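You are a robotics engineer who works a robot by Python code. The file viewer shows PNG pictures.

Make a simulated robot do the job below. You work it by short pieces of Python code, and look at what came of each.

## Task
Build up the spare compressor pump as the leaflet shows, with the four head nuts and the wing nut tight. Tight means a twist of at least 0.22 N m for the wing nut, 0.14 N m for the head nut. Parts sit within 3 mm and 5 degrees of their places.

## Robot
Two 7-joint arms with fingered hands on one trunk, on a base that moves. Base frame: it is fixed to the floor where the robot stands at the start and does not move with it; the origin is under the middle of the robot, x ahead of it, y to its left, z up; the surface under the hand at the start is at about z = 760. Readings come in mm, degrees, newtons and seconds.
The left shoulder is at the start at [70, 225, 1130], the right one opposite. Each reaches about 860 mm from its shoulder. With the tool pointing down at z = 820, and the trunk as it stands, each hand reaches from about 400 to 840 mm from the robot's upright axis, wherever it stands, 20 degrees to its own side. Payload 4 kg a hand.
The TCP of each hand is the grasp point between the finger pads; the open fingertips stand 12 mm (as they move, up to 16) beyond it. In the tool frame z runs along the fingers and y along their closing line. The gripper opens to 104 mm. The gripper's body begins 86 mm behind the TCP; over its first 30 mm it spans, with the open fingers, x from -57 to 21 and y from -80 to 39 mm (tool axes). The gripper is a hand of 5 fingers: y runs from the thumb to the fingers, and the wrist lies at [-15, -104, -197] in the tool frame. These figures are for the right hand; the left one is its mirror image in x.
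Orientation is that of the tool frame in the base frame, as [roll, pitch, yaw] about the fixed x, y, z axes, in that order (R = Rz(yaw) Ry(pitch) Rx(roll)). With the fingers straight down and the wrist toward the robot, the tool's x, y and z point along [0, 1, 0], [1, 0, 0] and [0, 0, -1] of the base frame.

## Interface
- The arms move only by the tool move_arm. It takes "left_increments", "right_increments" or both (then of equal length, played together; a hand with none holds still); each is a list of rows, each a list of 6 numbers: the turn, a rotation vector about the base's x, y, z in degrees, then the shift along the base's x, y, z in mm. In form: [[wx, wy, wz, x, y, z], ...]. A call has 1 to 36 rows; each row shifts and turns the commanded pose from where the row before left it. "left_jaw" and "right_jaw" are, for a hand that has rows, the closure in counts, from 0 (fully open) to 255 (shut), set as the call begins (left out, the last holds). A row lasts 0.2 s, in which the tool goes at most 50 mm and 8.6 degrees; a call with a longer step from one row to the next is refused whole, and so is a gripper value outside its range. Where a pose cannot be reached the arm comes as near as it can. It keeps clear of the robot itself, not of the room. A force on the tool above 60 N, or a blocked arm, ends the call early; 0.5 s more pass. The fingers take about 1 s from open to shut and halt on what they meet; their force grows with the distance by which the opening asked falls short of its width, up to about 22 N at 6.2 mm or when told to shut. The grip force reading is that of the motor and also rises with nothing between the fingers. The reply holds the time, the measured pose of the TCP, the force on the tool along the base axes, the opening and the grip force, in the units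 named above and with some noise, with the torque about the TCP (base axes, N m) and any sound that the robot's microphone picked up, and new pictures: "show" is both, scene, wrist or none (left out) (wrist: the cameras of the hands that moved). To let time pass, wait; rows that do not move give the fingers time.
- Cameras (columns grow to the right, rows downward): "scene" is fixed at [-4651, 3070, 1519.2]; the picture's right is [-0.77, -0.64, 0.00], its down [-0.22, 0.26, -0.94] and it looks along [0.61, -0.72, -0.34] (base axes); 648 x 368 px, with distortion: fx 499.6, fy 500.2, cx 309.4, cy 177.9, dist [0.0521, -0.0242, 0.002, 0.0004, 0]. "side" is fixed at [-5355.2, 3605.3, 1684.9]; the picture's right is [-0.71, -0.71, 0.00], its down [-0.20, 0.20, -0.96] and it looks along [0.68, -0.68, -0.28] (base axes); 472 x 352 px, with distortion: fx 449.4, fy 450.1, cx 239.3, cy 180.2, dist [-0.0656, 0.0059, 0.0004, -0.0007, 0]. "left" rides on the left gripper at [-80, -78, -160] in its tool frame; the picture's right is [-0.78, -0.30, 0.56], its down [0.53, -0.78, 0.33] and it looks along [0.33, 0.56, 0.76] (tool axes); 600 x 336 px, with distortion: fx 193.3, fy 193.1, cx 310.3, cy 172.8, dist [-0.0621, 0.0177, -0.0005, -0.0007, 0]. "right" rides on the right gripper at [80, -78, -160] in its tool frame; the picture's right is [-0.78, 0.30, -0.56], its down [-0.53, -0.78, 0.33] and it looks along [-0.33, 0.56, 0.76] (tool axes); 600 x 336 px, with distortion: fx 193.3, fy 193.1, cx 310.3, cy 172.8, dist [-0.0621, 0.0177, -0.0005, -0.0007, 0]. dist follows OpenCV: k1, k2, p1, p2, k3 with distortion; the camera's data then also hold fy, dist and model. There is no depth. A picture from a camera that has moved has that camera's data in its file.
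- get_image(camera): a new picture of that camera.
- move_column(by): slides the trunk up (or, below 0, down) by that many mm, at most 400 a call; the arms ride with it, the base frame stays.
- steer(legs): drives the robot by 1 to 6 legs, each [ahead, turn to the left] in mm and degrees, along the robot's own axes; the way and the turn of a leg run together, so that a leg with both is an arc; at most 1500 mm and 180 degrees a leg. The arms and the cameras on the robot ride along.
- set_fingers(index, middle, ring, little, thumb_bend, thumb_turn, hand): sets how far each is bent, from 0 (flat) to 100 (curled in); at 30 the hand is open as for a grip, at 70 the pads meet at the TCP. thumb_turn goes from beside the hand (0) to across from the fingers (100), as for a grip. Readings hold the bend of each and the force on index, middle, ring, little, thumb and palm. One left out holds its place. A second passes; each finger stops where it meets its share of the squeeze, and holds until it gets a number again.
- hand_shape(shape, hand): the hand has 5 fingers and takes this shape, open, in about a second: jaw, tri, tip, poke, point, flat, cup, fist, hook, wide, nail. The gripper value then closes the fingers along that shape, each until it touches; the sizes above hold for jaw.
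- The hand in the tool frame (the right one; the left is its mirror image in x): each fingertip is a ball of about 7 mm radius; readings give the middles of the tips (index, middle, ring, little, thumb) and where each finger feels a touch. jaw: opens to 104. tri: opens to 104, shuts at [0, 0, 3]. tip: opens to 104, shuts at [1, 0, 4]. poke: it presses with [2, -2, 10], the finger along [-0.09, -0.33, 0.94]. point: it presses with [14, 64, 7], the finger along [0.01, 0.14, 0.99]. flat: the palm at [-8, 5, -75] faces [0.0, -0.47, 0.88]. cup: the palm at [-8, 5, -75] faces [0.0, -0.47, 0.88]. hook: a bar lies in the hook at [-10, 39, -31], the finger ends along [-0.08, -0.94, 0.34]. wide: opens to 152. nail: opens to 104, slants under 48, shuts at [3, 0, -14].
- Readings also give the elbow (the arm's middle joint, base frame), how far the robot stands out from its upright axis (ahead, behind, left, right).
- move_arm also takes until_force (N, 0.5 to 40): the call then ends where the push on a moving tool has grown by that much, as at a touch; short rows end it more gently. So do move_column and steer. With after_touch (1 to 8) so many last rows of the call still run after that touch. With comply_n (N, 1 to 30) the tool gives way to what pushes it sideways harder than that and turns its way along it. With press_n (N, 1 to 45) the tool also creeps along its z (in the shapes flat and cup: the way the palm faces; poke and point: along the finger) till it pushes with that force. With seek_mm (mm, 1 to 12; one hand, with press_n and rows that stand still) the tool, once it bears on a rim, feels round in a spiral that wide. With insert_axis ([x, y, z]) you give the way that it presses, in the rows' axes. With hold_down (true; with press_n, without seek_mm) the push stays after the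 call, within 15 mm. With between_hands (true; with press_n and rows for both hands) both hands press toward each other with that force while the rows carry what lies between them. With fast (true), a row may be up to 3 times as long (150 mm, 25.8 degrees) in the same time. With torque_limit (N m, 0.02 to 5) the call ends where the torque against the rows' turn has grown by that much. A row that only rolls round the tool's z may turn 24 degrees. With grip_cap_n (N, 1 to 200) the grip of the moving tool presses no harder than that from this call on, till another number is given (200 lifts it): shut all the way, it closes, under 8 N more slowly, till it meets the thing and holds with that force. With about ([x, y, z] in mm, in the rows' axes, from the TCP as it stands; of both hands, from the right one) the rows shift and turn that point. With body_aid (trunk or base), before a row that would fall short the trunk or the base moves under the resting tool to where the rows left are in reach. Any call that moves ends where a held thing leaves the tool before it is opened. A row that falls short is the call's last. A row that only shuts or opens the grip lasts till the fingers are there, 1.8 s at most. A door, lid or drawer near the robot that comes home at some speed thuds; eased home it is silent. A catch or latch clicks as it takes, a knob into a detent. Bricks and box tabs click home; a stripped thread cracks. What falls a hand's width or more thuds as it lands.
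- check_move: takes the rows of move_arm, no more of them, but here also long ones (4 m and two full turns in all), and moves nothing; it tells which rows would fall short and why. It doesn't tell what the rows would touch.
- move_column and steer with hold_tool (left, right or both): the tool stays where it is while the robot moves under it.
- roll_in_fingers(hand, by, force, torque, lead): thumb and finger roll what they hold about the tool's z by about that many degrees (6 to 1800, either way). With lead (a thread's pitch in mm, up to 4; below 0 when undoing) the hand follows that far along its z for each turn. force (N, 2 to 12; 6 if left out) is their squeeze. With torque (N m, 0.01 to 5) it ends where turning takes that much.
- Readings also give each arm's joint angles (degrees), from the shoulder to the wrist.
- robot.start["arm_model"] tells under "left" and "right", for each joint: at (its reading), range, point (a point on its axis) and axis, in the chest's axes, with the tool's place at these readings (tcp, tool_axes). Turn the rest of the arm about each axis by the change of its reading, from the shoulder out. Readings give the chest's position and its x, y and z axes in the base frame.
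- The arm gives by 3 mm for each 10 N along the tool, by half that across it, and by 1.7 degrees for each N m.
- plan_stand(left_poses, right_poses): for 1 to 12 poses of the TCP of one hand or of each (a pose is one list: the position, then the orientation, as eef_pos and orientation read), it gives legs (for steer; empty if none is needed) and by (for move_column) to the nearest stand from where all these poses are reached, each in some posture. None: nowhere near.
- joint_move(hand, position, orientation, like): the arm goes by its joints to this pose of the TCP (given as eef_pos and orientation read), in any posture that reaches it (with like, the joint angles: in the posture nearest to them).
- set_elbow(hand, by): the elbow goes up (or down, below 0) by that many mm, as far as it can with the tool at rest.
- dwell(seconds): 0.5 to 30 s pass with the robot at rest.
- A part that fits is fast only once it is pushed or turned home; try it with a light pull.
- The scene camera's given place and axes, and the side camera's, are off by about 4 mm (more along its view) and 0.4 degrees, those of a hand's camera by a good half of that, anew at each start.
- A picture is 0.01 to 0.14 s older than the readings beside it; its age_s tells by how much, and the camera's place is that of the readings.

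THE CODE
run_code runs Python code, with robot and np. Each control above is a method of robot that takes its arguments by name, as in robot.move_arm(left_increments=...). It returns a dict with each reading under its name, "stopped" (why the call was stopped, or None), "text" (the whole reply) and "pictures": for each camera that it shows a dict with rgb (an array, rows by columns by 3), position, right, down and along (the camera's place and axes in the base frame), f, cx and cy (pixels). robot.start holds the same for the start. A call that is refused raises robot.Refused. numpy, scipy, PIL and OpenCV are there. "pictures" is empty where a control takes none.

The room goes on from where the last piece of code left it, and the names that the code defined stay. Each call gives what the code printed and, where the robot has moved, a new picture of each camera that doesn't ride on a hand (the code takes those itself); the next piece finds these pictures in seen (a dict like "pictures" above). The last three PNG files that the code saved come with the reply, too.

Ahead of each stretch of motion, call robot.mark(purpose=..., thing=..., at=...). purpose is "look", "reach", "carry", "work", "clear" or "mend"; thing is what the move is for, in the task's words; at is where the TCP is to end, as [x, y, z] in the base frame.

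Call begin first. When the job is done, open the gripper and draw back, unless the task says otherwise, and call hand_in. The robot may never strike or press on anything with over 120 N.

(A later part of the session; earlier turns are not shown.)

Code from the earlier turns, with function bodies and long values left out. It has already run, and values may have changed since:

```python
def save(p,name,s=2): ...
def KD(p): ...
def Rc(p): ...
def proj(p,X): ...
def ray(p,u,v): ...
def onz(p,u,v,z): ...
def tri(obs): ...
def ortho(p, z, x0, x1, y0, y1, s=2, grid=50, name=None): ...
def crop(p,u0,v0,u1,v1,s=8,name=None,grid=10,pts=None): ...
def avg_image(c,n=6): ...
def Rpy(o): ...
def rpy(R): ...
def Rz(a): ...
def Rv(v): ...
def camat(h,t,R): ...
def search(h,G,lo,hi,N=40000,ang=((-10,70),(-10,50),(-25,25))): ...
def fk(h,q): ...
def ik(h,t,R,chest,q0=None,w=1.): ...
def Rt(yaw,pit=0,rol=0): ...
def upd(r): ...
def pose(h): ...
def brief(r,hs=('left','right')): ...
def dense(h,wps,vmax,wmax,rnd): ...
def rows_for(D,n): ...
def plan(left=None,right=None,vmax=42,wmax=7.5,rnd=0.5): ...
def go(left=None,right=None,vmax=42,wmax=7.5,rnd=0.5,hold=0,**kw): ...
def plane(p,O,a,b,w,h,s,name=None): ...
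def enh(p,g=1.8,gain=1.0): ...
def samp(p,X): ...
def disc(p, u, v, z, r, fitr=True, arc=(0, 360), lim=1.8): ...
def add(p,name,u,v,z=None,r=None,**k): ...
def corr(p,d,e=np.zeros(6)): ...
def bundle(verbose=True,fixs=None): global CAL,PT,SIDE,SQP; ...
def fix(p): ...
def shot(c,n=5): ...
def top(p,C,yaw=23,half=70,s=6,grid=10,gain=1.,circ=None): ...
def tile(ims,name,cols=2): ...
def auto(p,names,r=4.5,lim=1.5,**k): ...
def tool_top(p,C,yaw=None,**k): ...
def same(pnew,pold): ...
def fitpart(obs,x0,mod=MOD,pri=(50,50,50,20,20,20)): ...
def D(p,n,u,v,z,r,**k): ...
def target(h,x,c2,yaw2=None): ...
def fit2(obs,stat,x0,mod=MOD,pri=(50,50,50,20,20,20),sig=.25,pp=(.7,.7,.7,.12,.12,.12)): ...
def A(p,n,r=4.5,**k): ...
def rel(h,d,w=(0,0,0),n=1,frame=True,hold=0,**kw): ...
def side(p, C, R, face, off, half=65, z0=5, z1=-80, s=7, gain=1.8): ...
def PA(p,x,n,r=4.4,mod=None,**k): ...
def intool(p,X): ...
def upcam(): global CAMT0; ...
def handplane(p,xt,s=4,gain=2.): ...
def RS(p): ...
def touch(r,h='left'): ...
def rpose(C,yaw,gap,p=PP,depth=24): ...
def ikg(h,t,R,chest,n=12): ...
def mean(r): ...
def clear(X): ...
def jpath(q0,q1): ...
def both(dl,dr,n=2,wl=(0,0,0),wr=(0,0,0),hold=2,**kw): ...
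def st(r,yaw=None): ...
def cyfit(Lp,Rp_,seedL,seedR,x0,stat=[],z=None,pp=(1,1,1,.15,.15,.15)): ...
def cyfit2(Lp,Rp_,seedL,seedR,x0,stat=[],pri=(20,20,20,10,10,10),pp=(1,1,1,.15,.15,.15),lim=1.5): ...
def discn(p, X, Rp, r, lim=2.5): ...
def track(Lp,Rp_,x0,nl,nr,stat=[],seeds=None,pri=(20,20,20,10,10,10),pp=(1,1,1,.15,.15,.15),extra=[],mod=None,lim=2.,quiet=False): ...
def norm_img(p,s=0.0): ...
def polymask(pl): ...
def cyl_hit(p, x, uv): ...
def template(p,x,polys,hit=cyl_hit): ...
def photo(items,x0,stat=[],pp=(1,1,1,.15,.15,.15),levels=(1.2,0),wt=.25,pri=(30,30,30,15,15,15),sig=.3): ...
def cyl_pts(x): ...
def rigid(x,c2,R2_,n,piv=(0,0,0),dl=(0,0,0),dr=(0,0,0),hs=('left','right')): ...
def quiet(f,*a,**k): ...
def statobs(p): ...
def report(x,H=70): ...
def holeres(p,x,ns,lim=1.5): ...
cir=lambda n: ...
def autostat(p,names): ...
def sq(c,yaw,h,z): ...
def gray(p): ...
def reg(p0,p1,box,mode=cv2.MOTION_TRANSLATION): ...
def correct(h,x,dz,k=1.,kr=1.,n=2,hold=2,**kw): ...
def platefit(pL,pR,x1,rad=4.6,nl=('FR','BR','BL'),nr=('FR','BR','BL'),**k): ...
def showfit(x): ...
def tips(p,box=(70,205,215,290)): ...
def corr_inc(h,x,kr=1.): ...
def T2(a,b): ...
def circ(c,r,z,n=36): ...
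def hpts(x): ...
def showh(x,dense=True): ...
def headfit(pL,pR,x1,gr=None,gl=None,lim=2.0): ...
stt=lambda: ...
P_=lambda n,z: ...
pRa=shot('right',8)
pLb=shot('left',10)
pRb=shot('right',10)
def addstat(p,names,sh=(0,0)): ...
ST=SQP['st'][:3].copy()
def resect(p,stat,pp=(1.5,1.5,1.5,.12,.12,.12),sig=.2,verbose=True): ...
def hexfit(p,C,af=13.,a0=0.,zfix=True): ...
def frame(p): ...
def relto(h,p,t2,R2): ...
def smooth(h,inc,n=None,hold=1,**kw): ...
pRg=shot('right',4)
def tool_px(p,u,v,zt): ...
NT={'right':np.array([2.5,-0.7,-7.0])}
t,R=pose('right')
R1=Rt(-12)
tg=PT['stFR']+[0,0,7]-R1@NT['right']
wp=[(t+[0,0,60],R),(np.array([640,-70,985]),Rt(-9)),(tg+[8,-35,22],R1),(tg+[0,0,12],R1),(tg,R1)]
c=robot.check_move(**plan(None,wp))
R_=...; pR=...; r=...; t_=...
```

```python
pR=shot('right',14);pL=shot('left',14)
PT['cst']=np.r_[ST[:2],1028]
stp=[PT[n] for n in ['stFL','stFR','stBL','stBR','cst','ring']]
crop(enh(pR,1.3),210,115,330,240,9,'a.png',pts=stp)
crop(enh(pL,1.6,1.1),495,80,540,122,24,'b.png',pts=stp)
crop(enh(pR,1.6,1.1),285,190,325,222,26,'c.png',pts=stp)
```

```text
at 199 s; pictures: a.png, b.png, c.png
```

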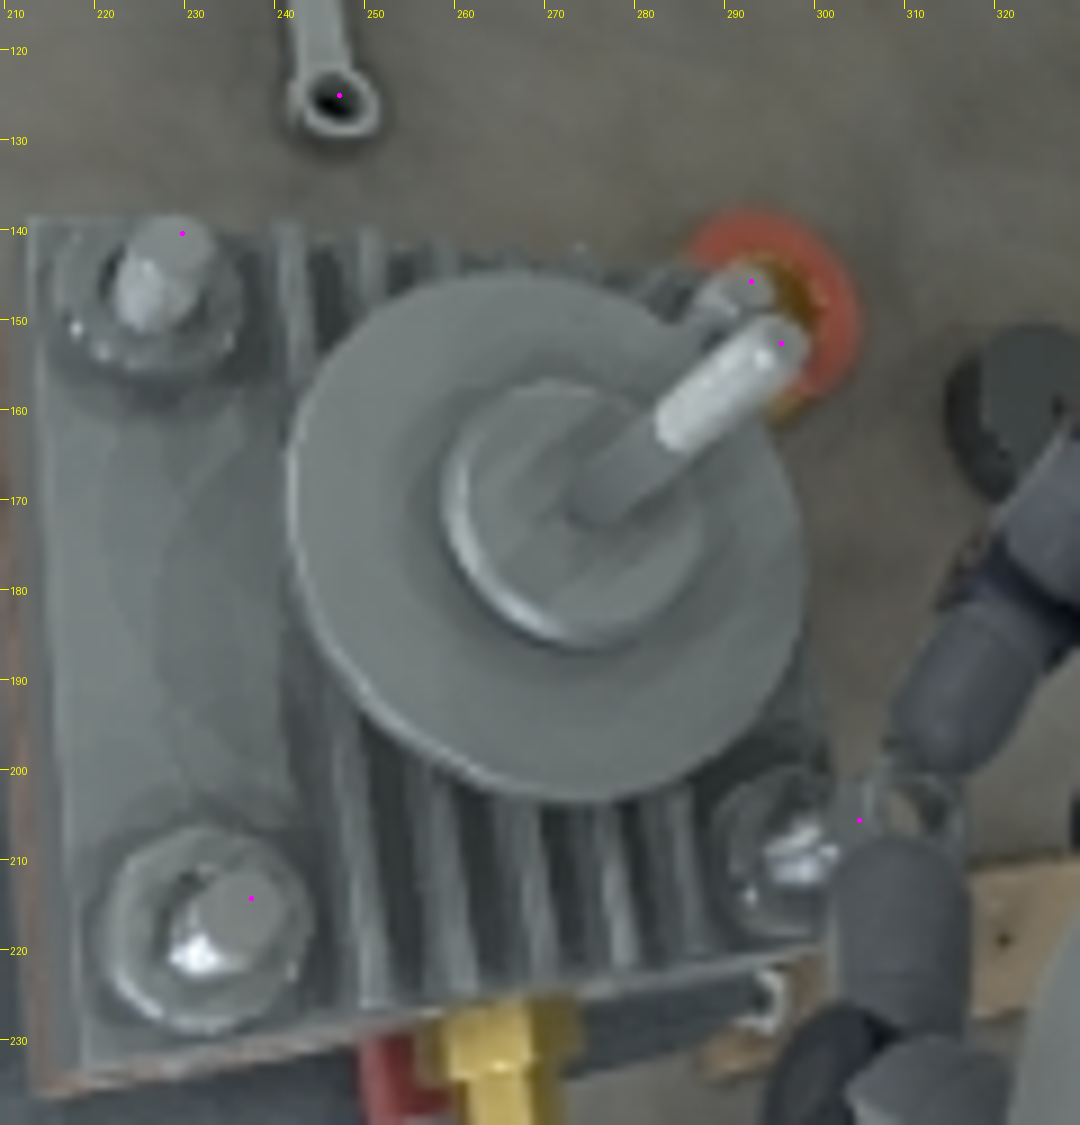

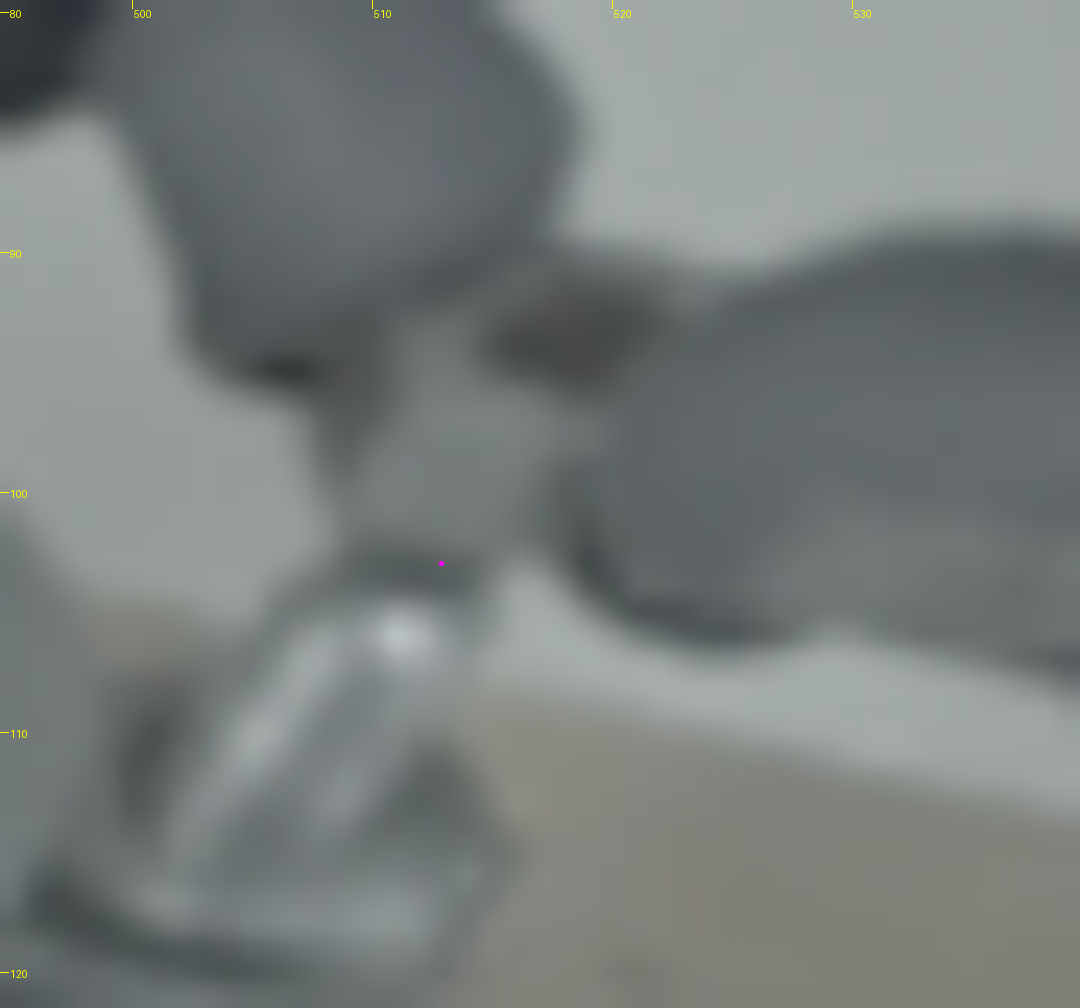

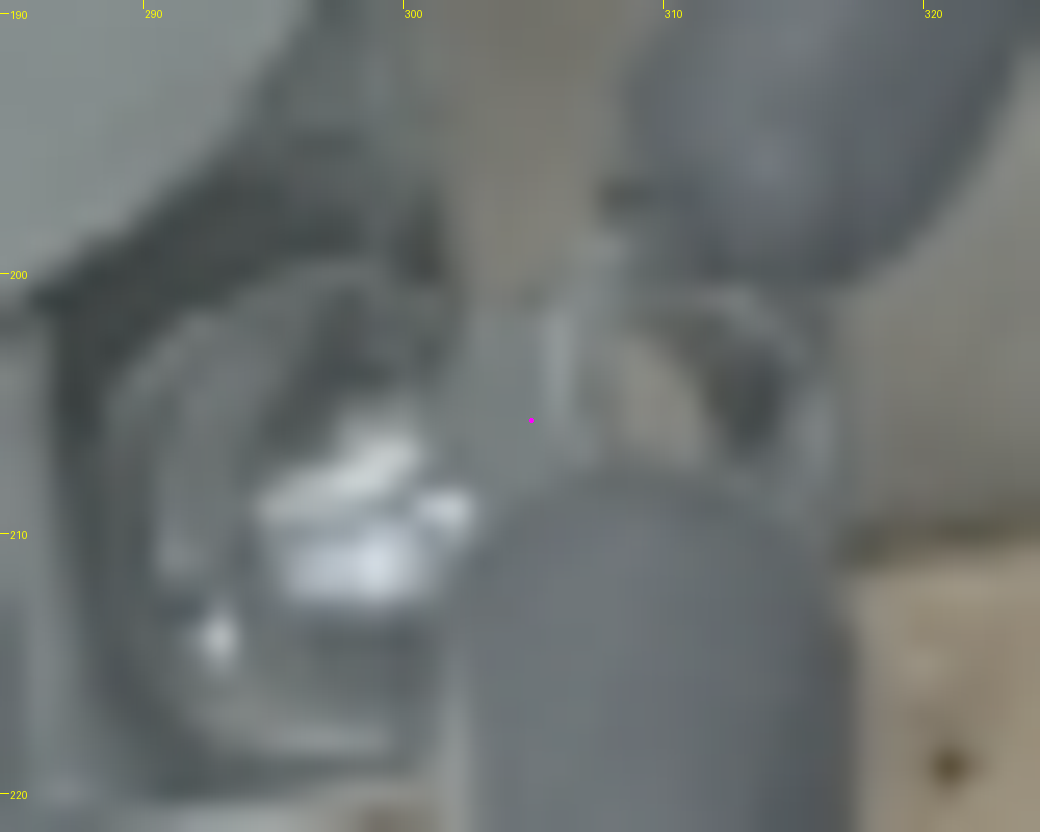

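```python
def hexpts(C,R,af=13.,h=7.8,hole=3.6):
    P=[]
    for z in (0,-h):
        V=[np.array([np.cos(np.radians(30+60*k)),np.sin(np.radians(30+60*k)),0])*af/np.sqrt(3)+[0,0,z] for k in range(7)]
        for a,b in zip(V,V[1:]): P+=[a,(a+b)/2]
    P+=circ([0,0],hole,0,10)
    return [C+R@np.array(p) for p in P]
sR=[(pR,'stFL',236.5,216),(pR,'stBL',229.3,142.2),(pR,'stBR',292.3,146.9)]+[A(pR,'ring',5.7,fitr=False)]
resect(pR,sR)
cc,M,fT=reg(pLb,pL,(400,118,500,200));print(cc,M[:,2]-[400,118])
sL=[(pL,n,*fT(*q)) for n,q in dict(stFL=(485.9,142.2),stBL=(419,119.6),stFR=(510.7,104.3),stBR=(446.5,89.3)).items()]+[A(pL,'ring',5.7,fitr=False)]
resect(pL,sL)
print('cst',tri([(pR,296.3,152.8),(pL,484,66.2)]))
X,res_=tri([(pR,311.2,204.8),(pL,518,93.5)]);print(X,res_,'rel stud',X-PT['stFR'],'in tool',intool(pR,X)[0],'stud in tool',intool(pR,PT['stFR'])[0])
hp_=hexpts(X,Rz(-12))+circ(PT['stFR'],3.1,PT['stFR'][2],10)
tile([crop(enh(pL,1.6,1.1),495,80,540,122,18,pts=hp_),crop(enh(pR,1.6,1.1),285,185,330,227,18,pts=hp_)],'a.png')
```

```text
ring 246.9 125.61 5.7
resect [0.67, -1.52, -0.27, -0.04, 0.02, -0.02] stFL(0.2,-0.0) stBL(-0.2,-0.2) stBR(0.0,0.2) ring(0.0,0.1)
0.975644896104106 [ 0.  -0.1]
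ring 363.49 141.1 5.7
resect [0.86, 0.71, -1.59, 0.09, 0.01, -0.18] stFL(0.1,0.4) stBL(0.4,0.3) stFR(-0.1,-0.3) stBR(-0.8,-0.3) ring(0.0,-0.2)
cst (array([ 612.1,  102.9, 1028.4]), [[-0.2, 0.8], [-0.4, -0.5]])
[593.6  59.8 989.8] [[0.0, -0.1], [0.1, 0.0]] rel stud [-0.3 -0.  12.4] in tool [  2.9  -2.1 -14. ] stud in tool [ 3.  -1.8 -1.6]
at 199 s; pictures: a.png
```

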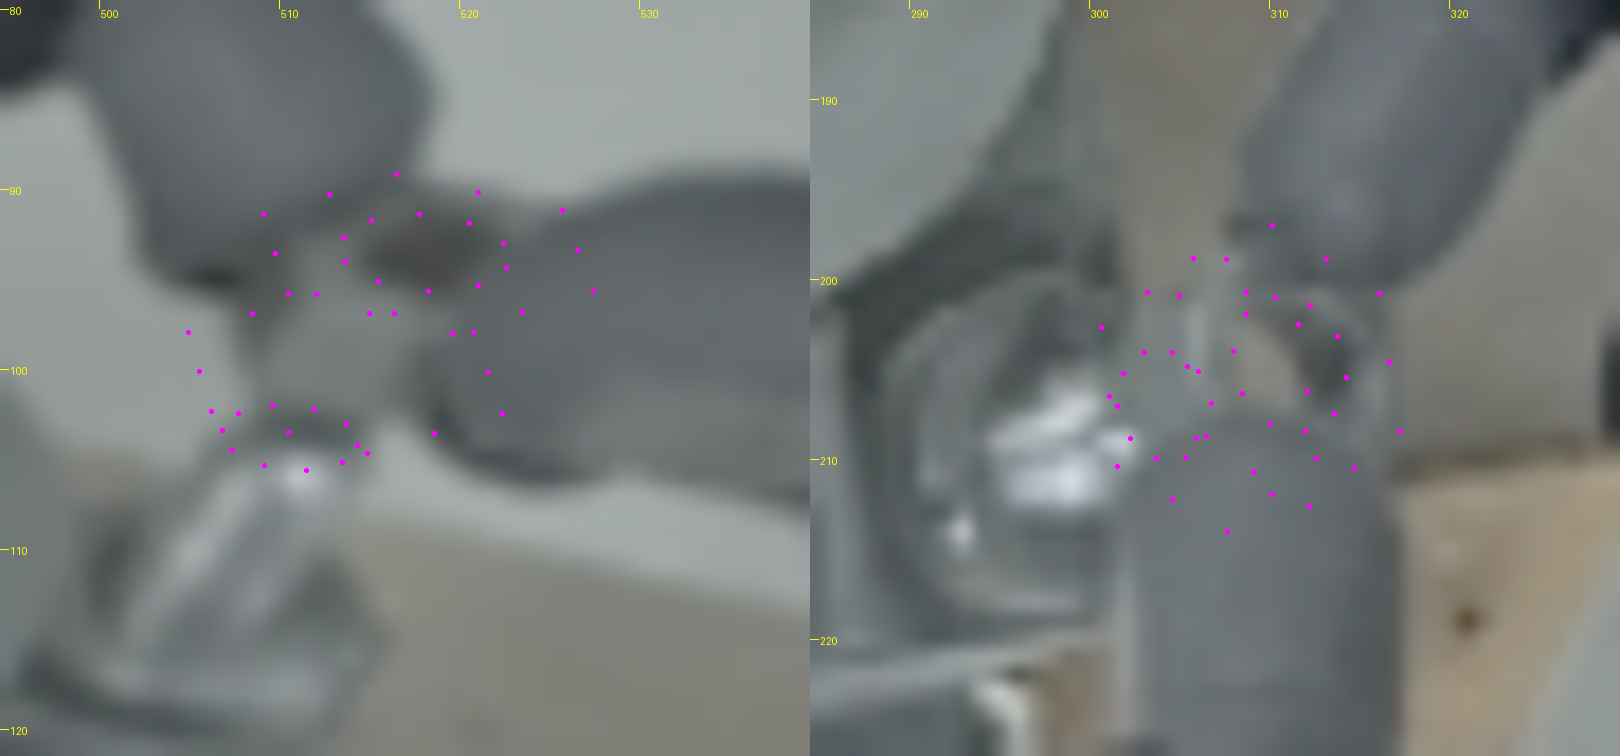

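```python
PT['cst']=np.array([612.0,103.0,1028.3])
z0=pose('right')[0][2]
r=upd(robot.move_arm(right_increments=[[0,0,0,0.2,0,-2],[0,0,0,0,0,-1.5]]+[[0]*6]*5,press_n=2.5));brief(r,['right']);print(r['right_fingertips'],touch(r,'right'));mean(r)
def look_nut(n='stFR'):
    global pR,pL
    pR=shot('right',10);pL=shot('left',10)
    tile([crop(enh(pL,1.6,1.1),490,85,540,130,16),crop(enh(pR,1.6,1.1),285,182,335,227,16)],'a.png')
look_nut()
```

```text
t 200.5 stopped None
  right [594.6, 57.2, 965.8] [180.0, -0.2, 78.1] F [0.9, -0.4, 0.6] T [0.0, 0.02, 0.01] w 8.3 g 5.2 ff [5.0, 0.0, 0.1, 0.0, 4.9, 0.1]
[[3.0, 11.2, -14.7], [-9.6, -3.3, -57.4], [-25.3, -4.8, -64.3], [-37.1, -5.5, -68.6], [2.8, -12.7, -14.6]] ['right_touch: [[1.5, 5.8, -10.4], -, -, -, [1.3, -8.1, -11.5]]']
['left_mean force: [0.05, -0.27, -0.06]', 'right_mean force: [0.33, -0.19, -0.03]']
at 201 s; pictures: scene, side, a.png
```

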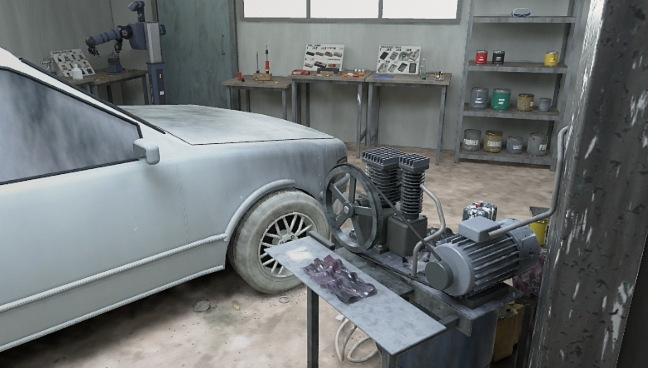

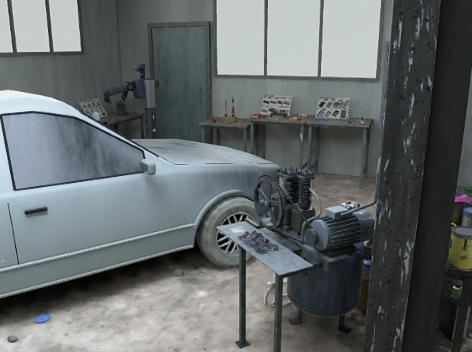

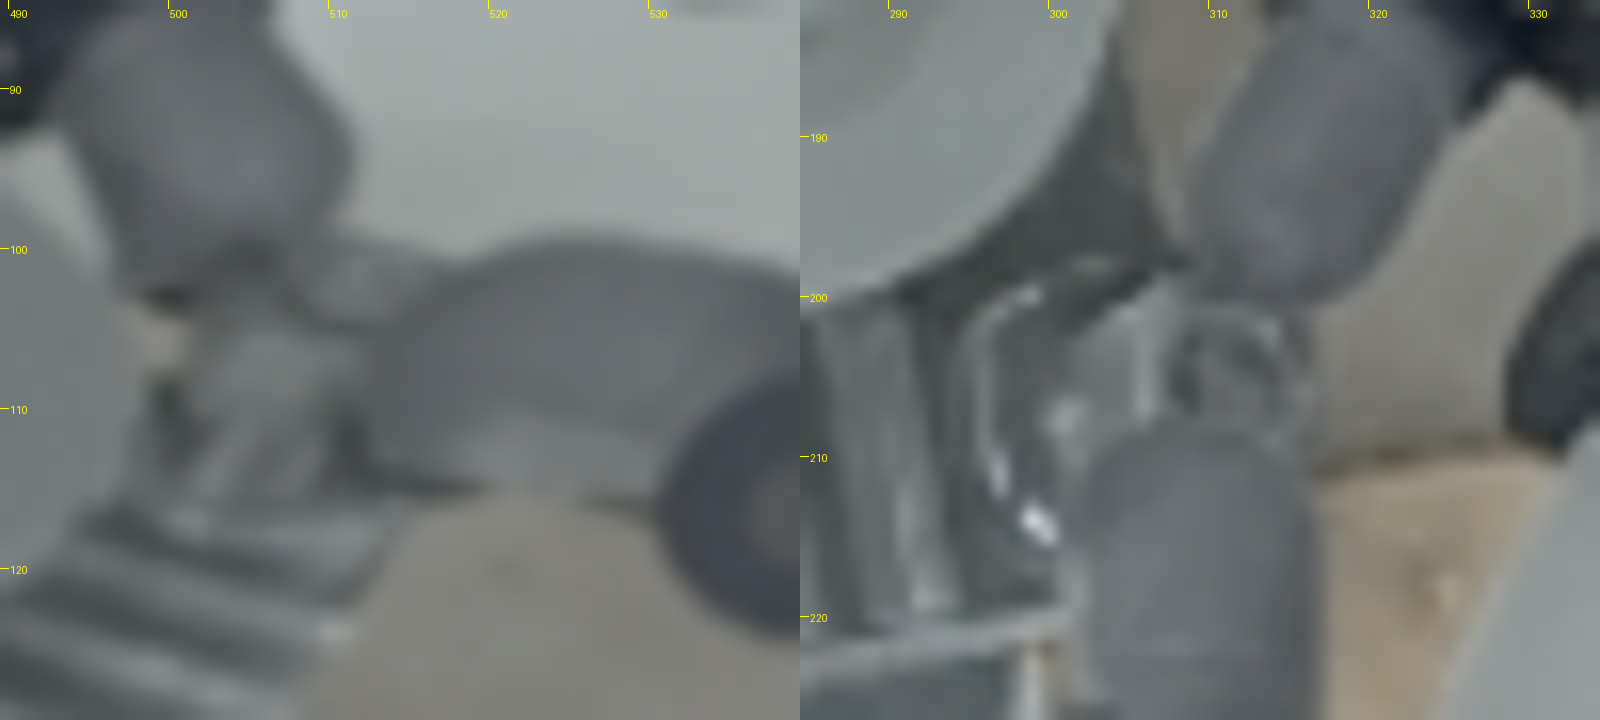

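```python
r=upd(robot.move_arm(right_increments=[[0]*6]*4,press_n=2.5));brief(r,['right']);print(r['right_fingertips'],touch(r,'right'));mean(r)
look_nut()
```

```text
t 201.5 stopped None
  right [593.8, 57.7, 965.3] [180.0, -0.3, 78.1] F [2.2, 1.1, 2.8] T [0.02, 0.02, -0.02] w 8.6 g 4.5 ff [6.8, 0.0, 0.1, 0.0, 5.1, 0.0]
[[3.0, 11.2, -14.7], [-9.6, -3.3, -57.4], [-25.3, -4.8, -64.3], [-37.1, -5.5, -68.6], [2.8, -12.7, -14.6]] ['right_touch: [[0.5, 5.2, -10.3], -, -, -, [1.1, -7.7, -10.8]]']
['left_mean force: [0.06, 0.3, -0.05]', 'right_mean force: [1.39, 0.64, 2.22]']
at 202 s; pictures: scene, side, a.png
```

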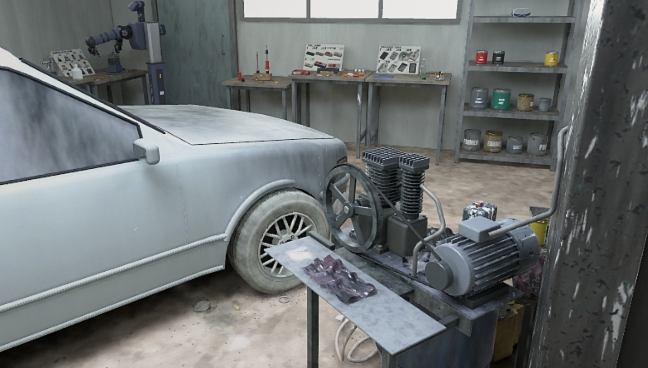

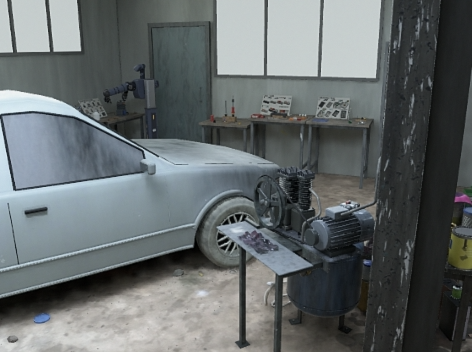

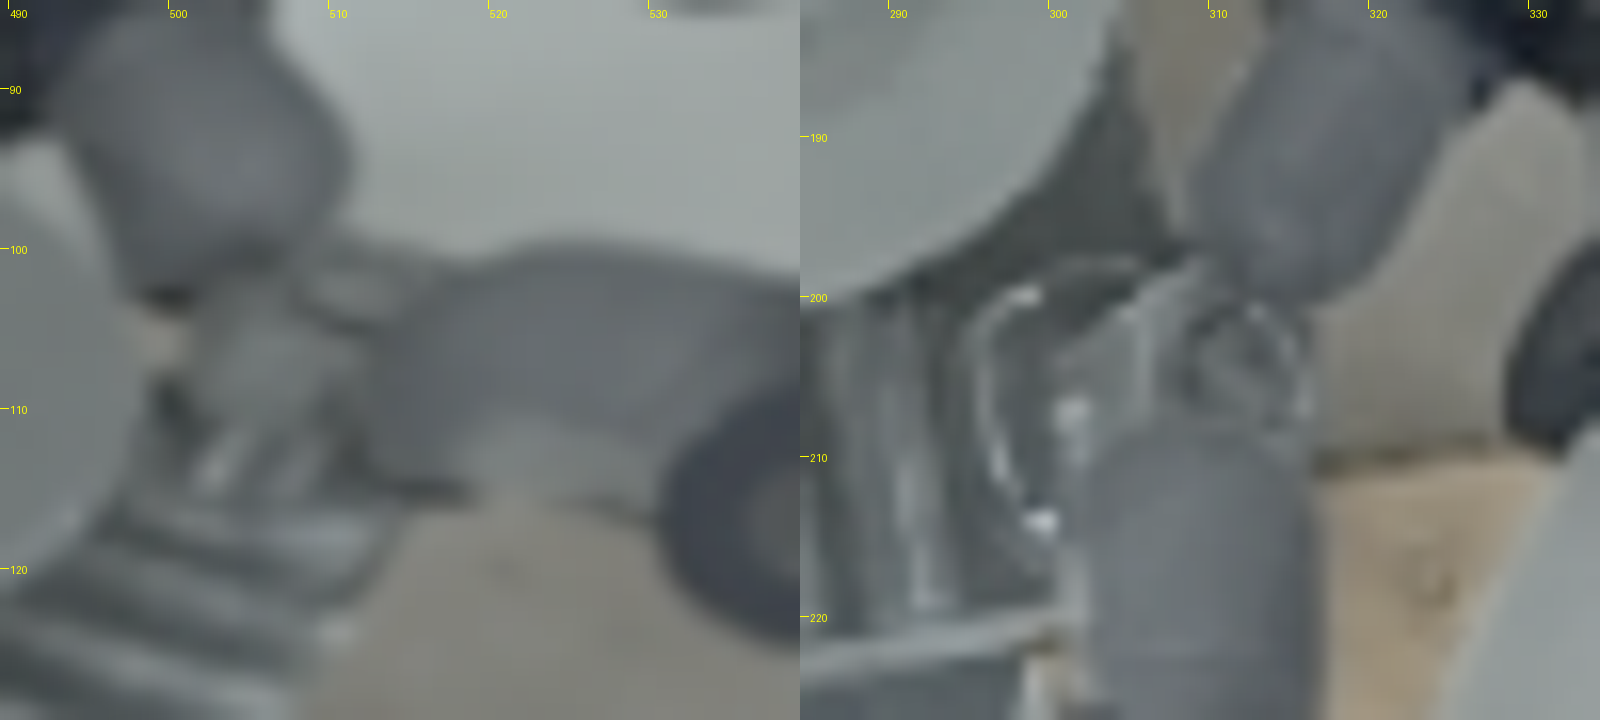

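```python
robot.mark(purpose="work",thing="head nut",at=[593.8,57.7,959.5])
r=upd(robot.roll_in_fingers(hand='right',by=360,force=6,torque=0.2,lead=1.25));brief(r,['right']);print(r['right_fingertips'],touch(r,'right'))
print('\n'.join(l for l in r['text'].split('\n') if not l.startswith(('left','right_','chest','stands','trunk'))))
look_nut()
```

```text
t 220.1 stopped None
  right [593.3, 57.9, 963.0] [-179.9, -0.3, 77.8] F [-0.1, 0.1, -0.4] T [0.03, -0.02, 0.01] w 16.7 g 0.1 ff [0.2, 0.0, 0.0, 0.0, 0.0, 0.1]
[[6.5, 15.3, -13.6], [-8.7, -2.8, -50.0], [-25.3, -5.8, -59.0], [-35.4, -7.4, -63.5], [1.0, -15.4, -15.5]] []
time: 220.1
robot x, y, heading: [101.2, -1.7, 0.0]
fingers rolled: 358.0
strokes: 9
at 220 s; pictures: scene, side, a.png
```

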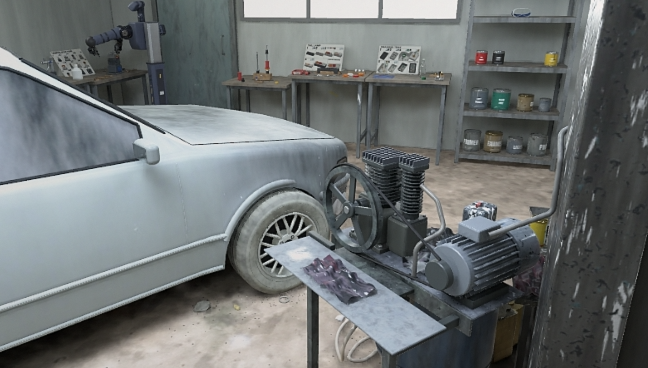

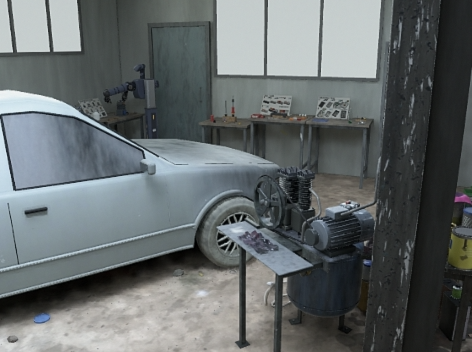

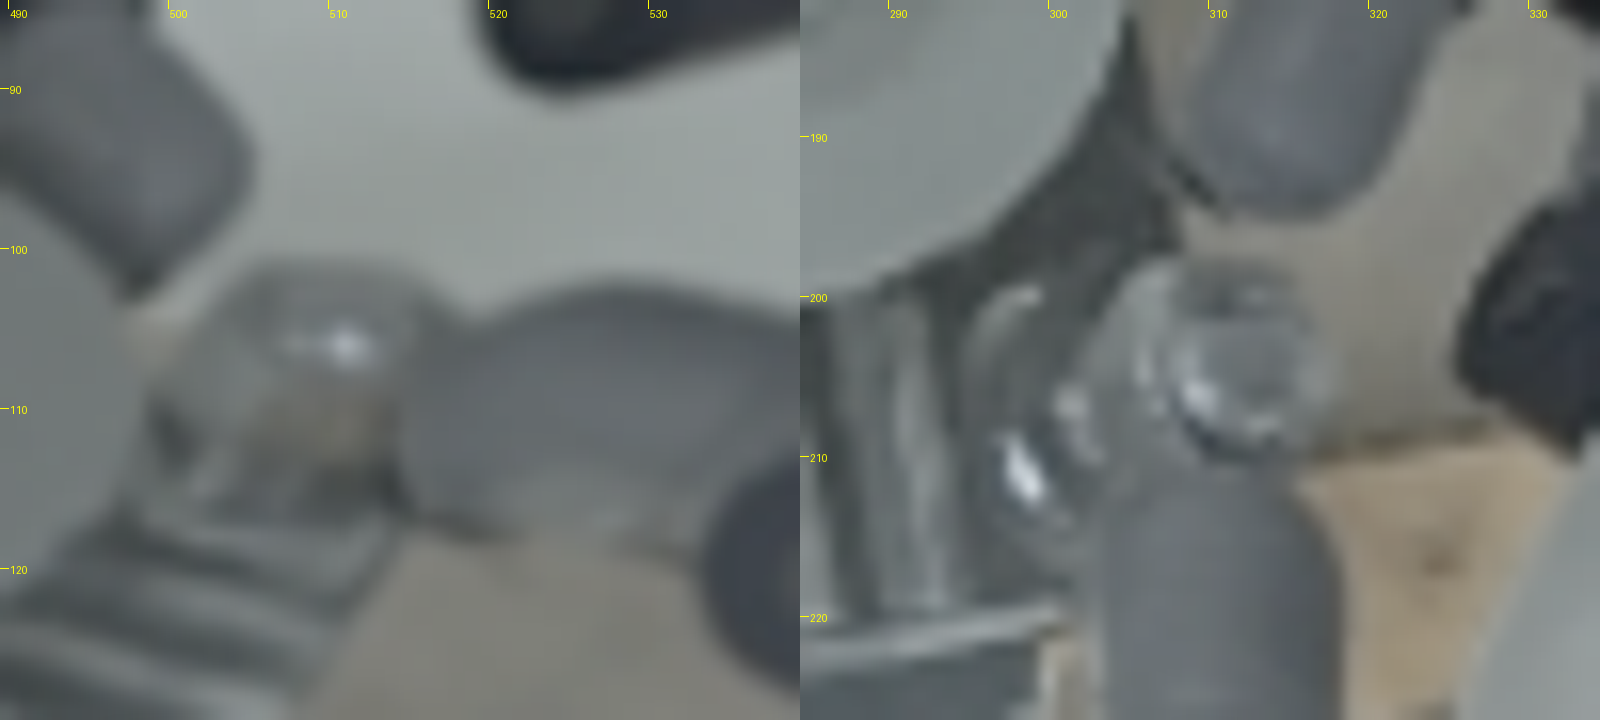

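```python
pR=shot('right',12)
stp=[PT[n] for n in ['stFL','stFR','stBL','stBR','cst','ring']]
def tipobs(p,names,lim=2.2): 
    out=[]
    for n in names:
        q=proj(p,PT[n]);a_,b_,_=disc(p,q[0],q[1],PT[n][2],2.4 if n=='cst' else 3.2,fitr=False,lim=lim);out.append((p,n,a_,b_))
    return out
so=tipobs(pR,['stFL','stBL','stFR','cst'])+autostat(pR,['ring']);resect(pR,so)
print('stud in tool',intool(pR,PT['stFR'])[:2])
P=hexpts(PT['stFR']-[0,0,1],Rz(5),h=6.8)+circ(PT['stFR'],9.5,964.5,24)
tile([crop(enh(pR,1.3),210,115,340,245,6,pts=stp),crop(enh(pR,1.6,1.1),288,185,328,225,20,pts=P)],'a.png')
```

```text
resect [-0.1, 0.13, 0.87, 0.05, 0.01, -0.01] stFL(0.6,-0.0) stBL(-0.4,-0.2) stFR(-0.1,0.0) cst(-0.0,0.1) ring(0.1,0.0)
stud in tool (array([  3.2,  -2.2, -16.6]), array([595.4,  56.2, 960.7]))
at 220 s; pictures: a.png
```

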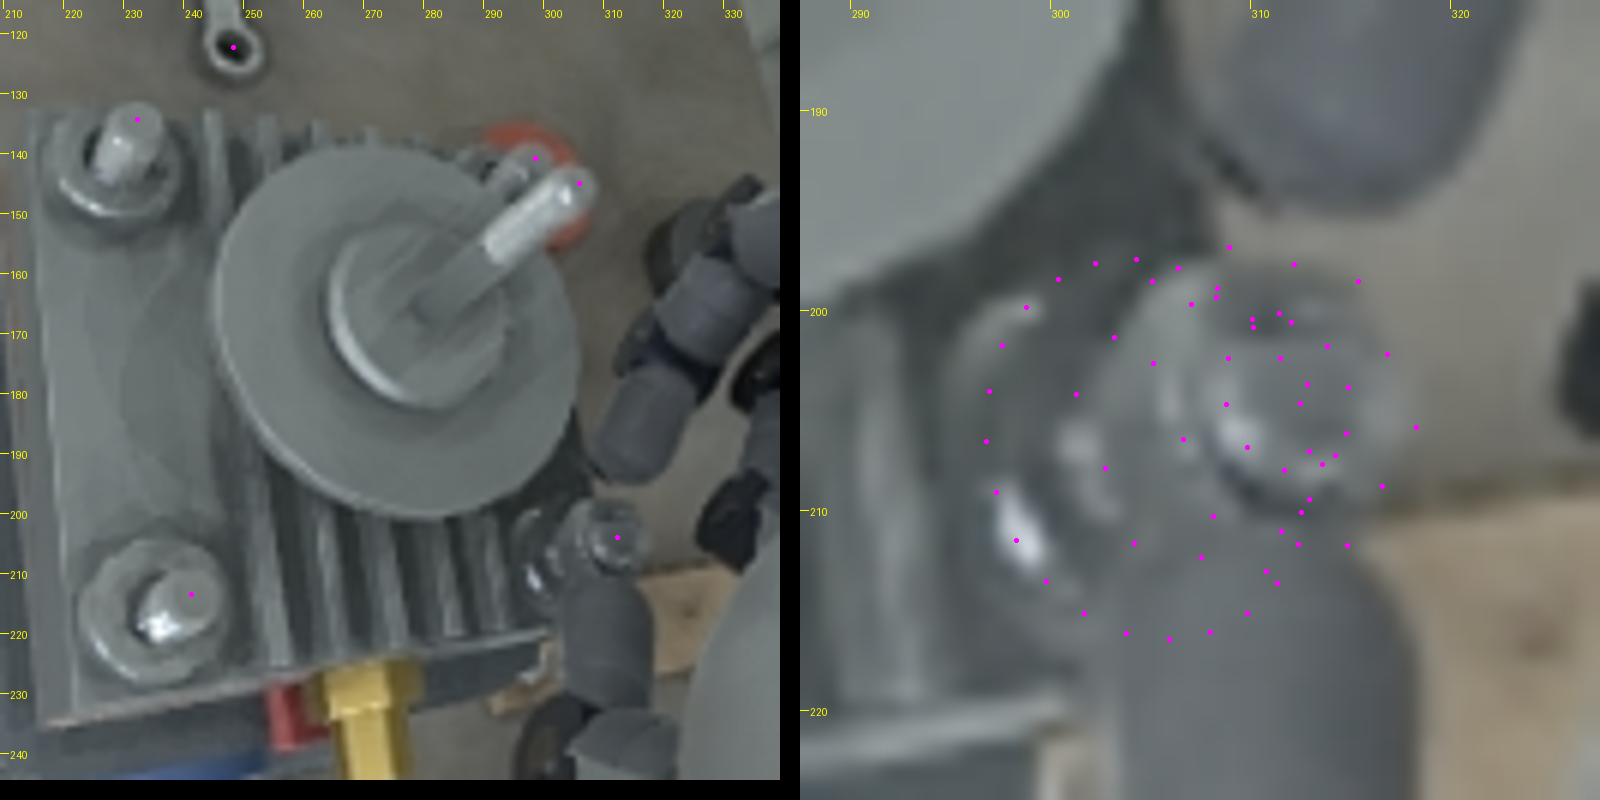

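```python
def rollinfo(r): print('\n'.join(l for l in r['text'].split('\n') if not l.startswith(('left','right_','chest','stands','trunk','robot x'))))
r=upd(robot.roll_in_fingers(hand='right',by=1200,force=6,torque=0.2,lead=0.75));brief(r,['right']);print(r['right_fingertips'],touch(r,'right'));rollinfo(r)
look_nut()
```

```text
t 281.3 stopped None
  right [594.6, 56.7, 962.0] [-179.9, -0.3, 77.8] F [0.2, 0.1, 0.6] T [-0.03, 0.0, 0.01] w 17.9 g 0.0 ff [0.0, 0.0, 0.0, 0.0, 0.0, 0.0]
[[3.4, 17.9, -13.0], [-9.2, -2.9, -46.2], [-25.1, -7.4, -53.6], [-36.0, -7.0, -61.1], [3.1, -15.9, -14.6]] []
time: 281.3
fingers rolled: 1165.0
strokes: 30
at 281 s; pictures: scene, side, a.png
```

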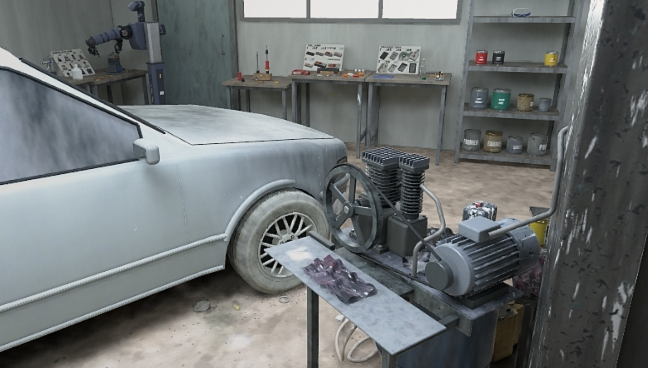

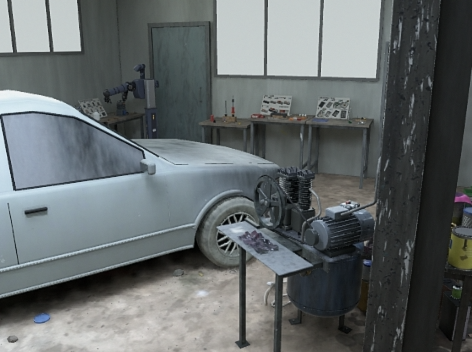

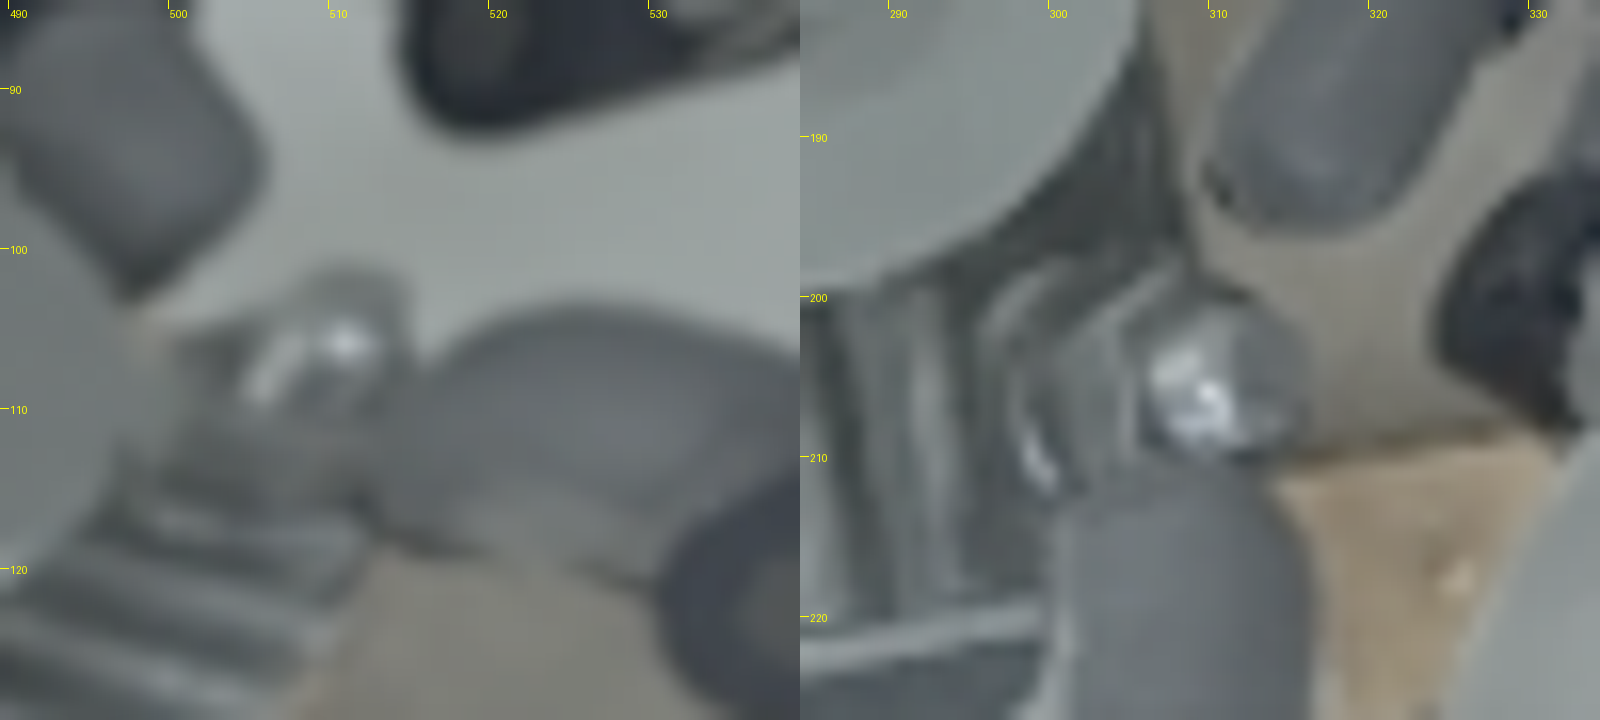

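```python
so=tipobs(pR,['stFL','stBL','stFR','cst'])+autostat(pR,['ring']);resect(pR,so)
print('stud in tool',intool(pR,PT['stFR'])[:2])
r=upd(robot.roll_in_fingers(hand='right',by=900,force=6,torque=0.2,lead=1.25));brief(r,['right']);print(r['right_fingertips'],touch(r,'right'));rollinfo(r)
look_nut()
```

```text
resect [-0.01, 0.3, 0.77, 0.02, 0.08, -0.04] stFL(0.2,-1.5) stBL(-0.3,0.0) stFR(1.2,0.8) cst(-0.2,0.1) ring(0.0,-0.1)
stud in tool (array([  2.7,  -1.9, -17.5]), array([595.3,  56.8, 959.8]))
t 334.4 stopped it turns too hard, or the strokes slip, at about 0.05 N m
  right [598.3, 53.9, 967.0] [179.9, -0.3, 97.8] F [-0.3, -0.1, -0.4] T [-0.02, -0.01, 0.04] w 31.0 g 0.1 ff [0.1, 0.0, 0.0, 0.0, 0.0, 0.0]
[[2.2, 22.1, -13.7], [-9.1, -3.9, -47.6], [-25.1, -7.5, -55.9], [-36.2, -8.4, -61.6], [2.6, -23.1, -14.9]] []
time: 334.4
fingers rolled: 67.0
strokes: 2
stopped: it turns too hard, or the strokes slip, at about 0.05 N m
at 334 s; pictures: scene, side, a.png
```

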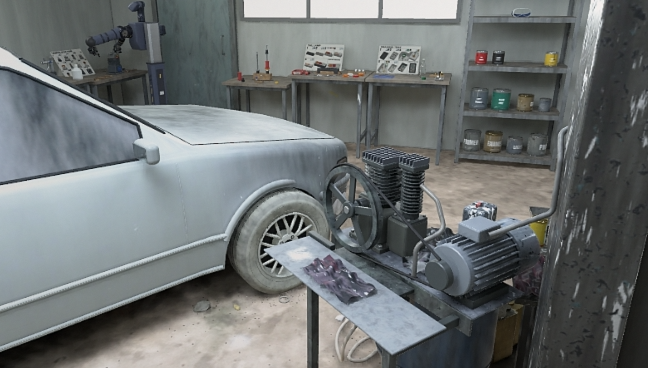

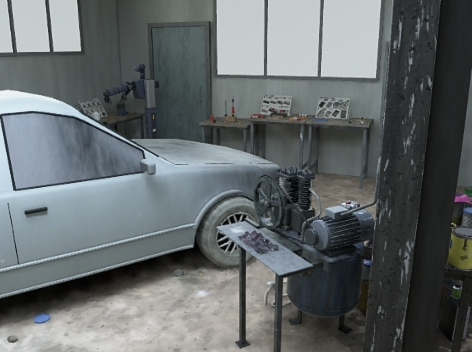

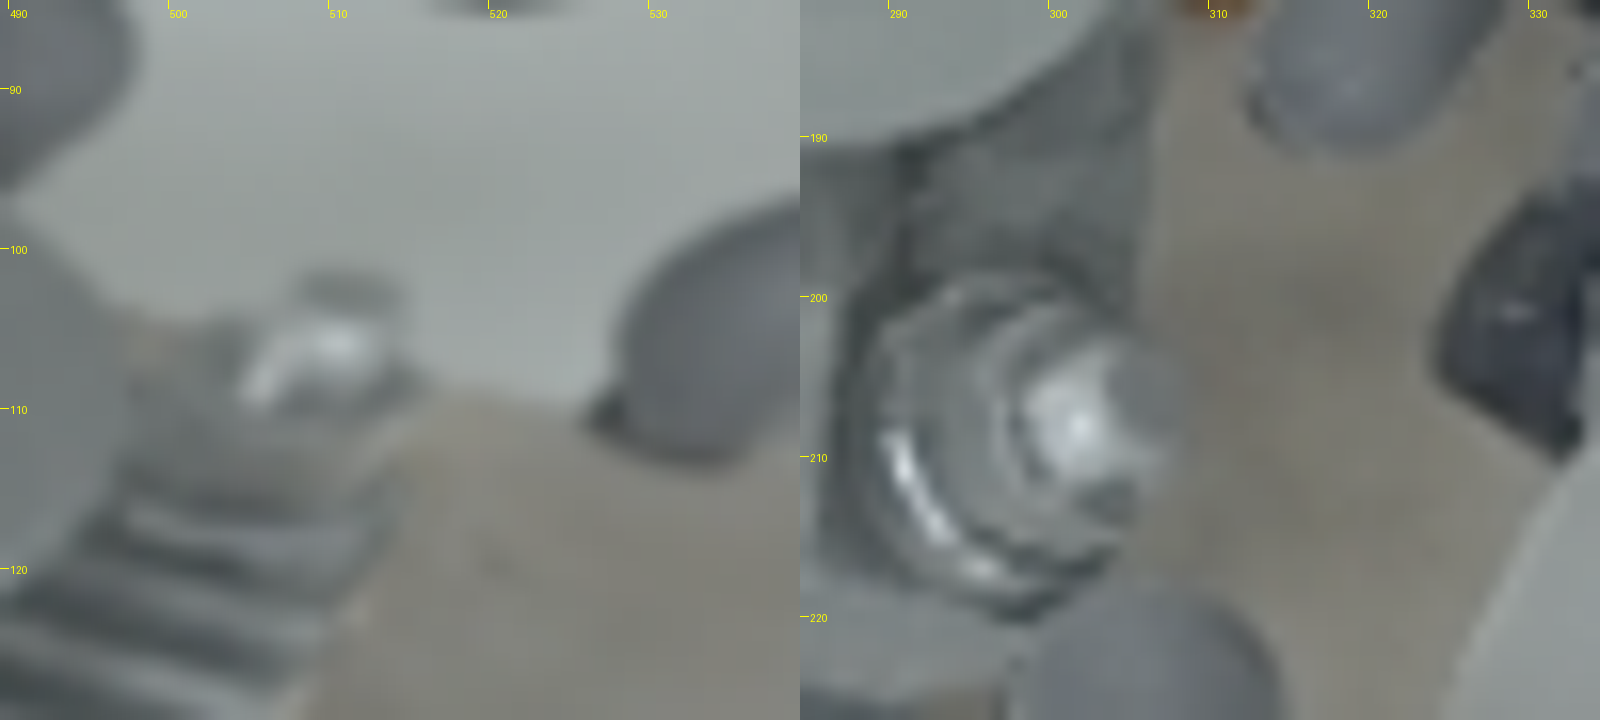

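```python
print(r['text'])
pR=shot('right',16);pL=shot('left',16)
so=tipobs(pR,['stFL','stBL','cst'],lim=3)+autostat(pR,['ring']);resect(pR,so)
print('stud in tool',intool(pR,PT['stFR'])[:2])
a1=top(enh(pRb,1.3),PT['ring'],yaw=0,half=20,s=14,grid=5);a2=top(enh(pRa,1.3),PT['ring'],yaw=0,half=20,s=14,grid=5)
sp_c=PT['ring']+[35,45,0]
a3=top(enh(pRa,1.3),sp_c,yaw=0,half=70,s=4,grid=10);a4=top(enh(pR,1.3),sp_c,yaw=0,half=70,s=4,grid=10)
tile([a1,a2,a3,a4],'b.png')
P=hexpts(np.r_[PT['stFR'][:2],970.5],Rz(0),h=6.8)+circ(PT['stFR'],9.5,963.7,24)
tile([crop(enh(pR,1.6,1.1),280,190,320,230,20),crop(enh(pL,1.6,1.1),488,92,528,132,20)],'a.png')
```

```text
time: 334.4
left_eef_pos: [593.5, 297.8, 968.6]
left_orientation: [174.8, 21.8, 83.1]
left_contact_force: [-0.1, 0.7, -0.1]
left_torque: [0.01, 0.02, 0.01]
left_grip_width: 80.2
left_grip_force: 0.2
left_shape: tri
left_bend: [39.0, 39.0, 95.0, 96.0, 39.0, 98.0]
left_finger forces: [0.0, 0.1, 0.1, 0.0, 0.0, 0.0]
left_fingertips: [[-7.9, 47.4, 3.6], [8.4, 47.6, 4.7], [25.4, -7.2, -54.9], [36.4, -7.1, -62.3], [0.4, -49.2, 3.2]]
left_joint angles: [12.6, 75.2, -19.3, 117.9, 71.7, -44.9, 34.5]
left_elbow: [208.9, 543.1, 1135.8]
right_eef_pos: [598.3, 53.9, 967.0]
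right_orientation: [179.9, -0.3, 97.8]
right_contact_force: [-0.3, -0.1, -0.4]
right_torque: [-0.02, -0.01, 0.04]
right_grip_width: 31.0
right_grip_force: 0.1
right_shape: nail
right_bend: [70.0, 93.0, 95.0, 96.0, 50.0, 100.0]
right_finger forces: [0.1, 0.0, 0.0, 0.0, 0.0, 0.0]
right_fingertips: [[2.2, 22.1, -13.7], [-9.1, -3.9, -47.6], [-25.1, -7.5, -55.9], [-36.2, -8.4, -61.6], [2.6, -23.1, -14.9]]
right_joint angles: [84.5, 14.0, -94.3, 106.6, 46.2, -83.8, 88.6]
right_elbow: [495.4, -285.5, 1186.9]
trunk travel left (down, up): [-717.0, 223.0]
robot x, y, heading: [101.2, -1.7, 0.0]
stands out: [565.0, 270.0, 618.0, 340.0]
chest position: [101.7, -0.8, 1219.8]
chest axes: [[1.0, 0.0001, -0.0001], [-0.0001, 1.0, 0.0001], [0.0001, -0.0001, 1.0]]
fingers rolled: 67.0
strokes: 2
stopped: it turns too hard, or the strokes slip, at about 0.05 N m
resect [1.34, -1.78, 1.44, -0.13, -0.22, 0.03] stFL(0.1,-0.3) stBL(-0.2,-0.3) cst(0.2,0.5) ring(-0.4,1.8)
stud in tool (array([  7.4,  -5.9, -13.2]), array([600.7,  53.4, 964. ]))
at 334 s; pictures: b.png, a.png
```

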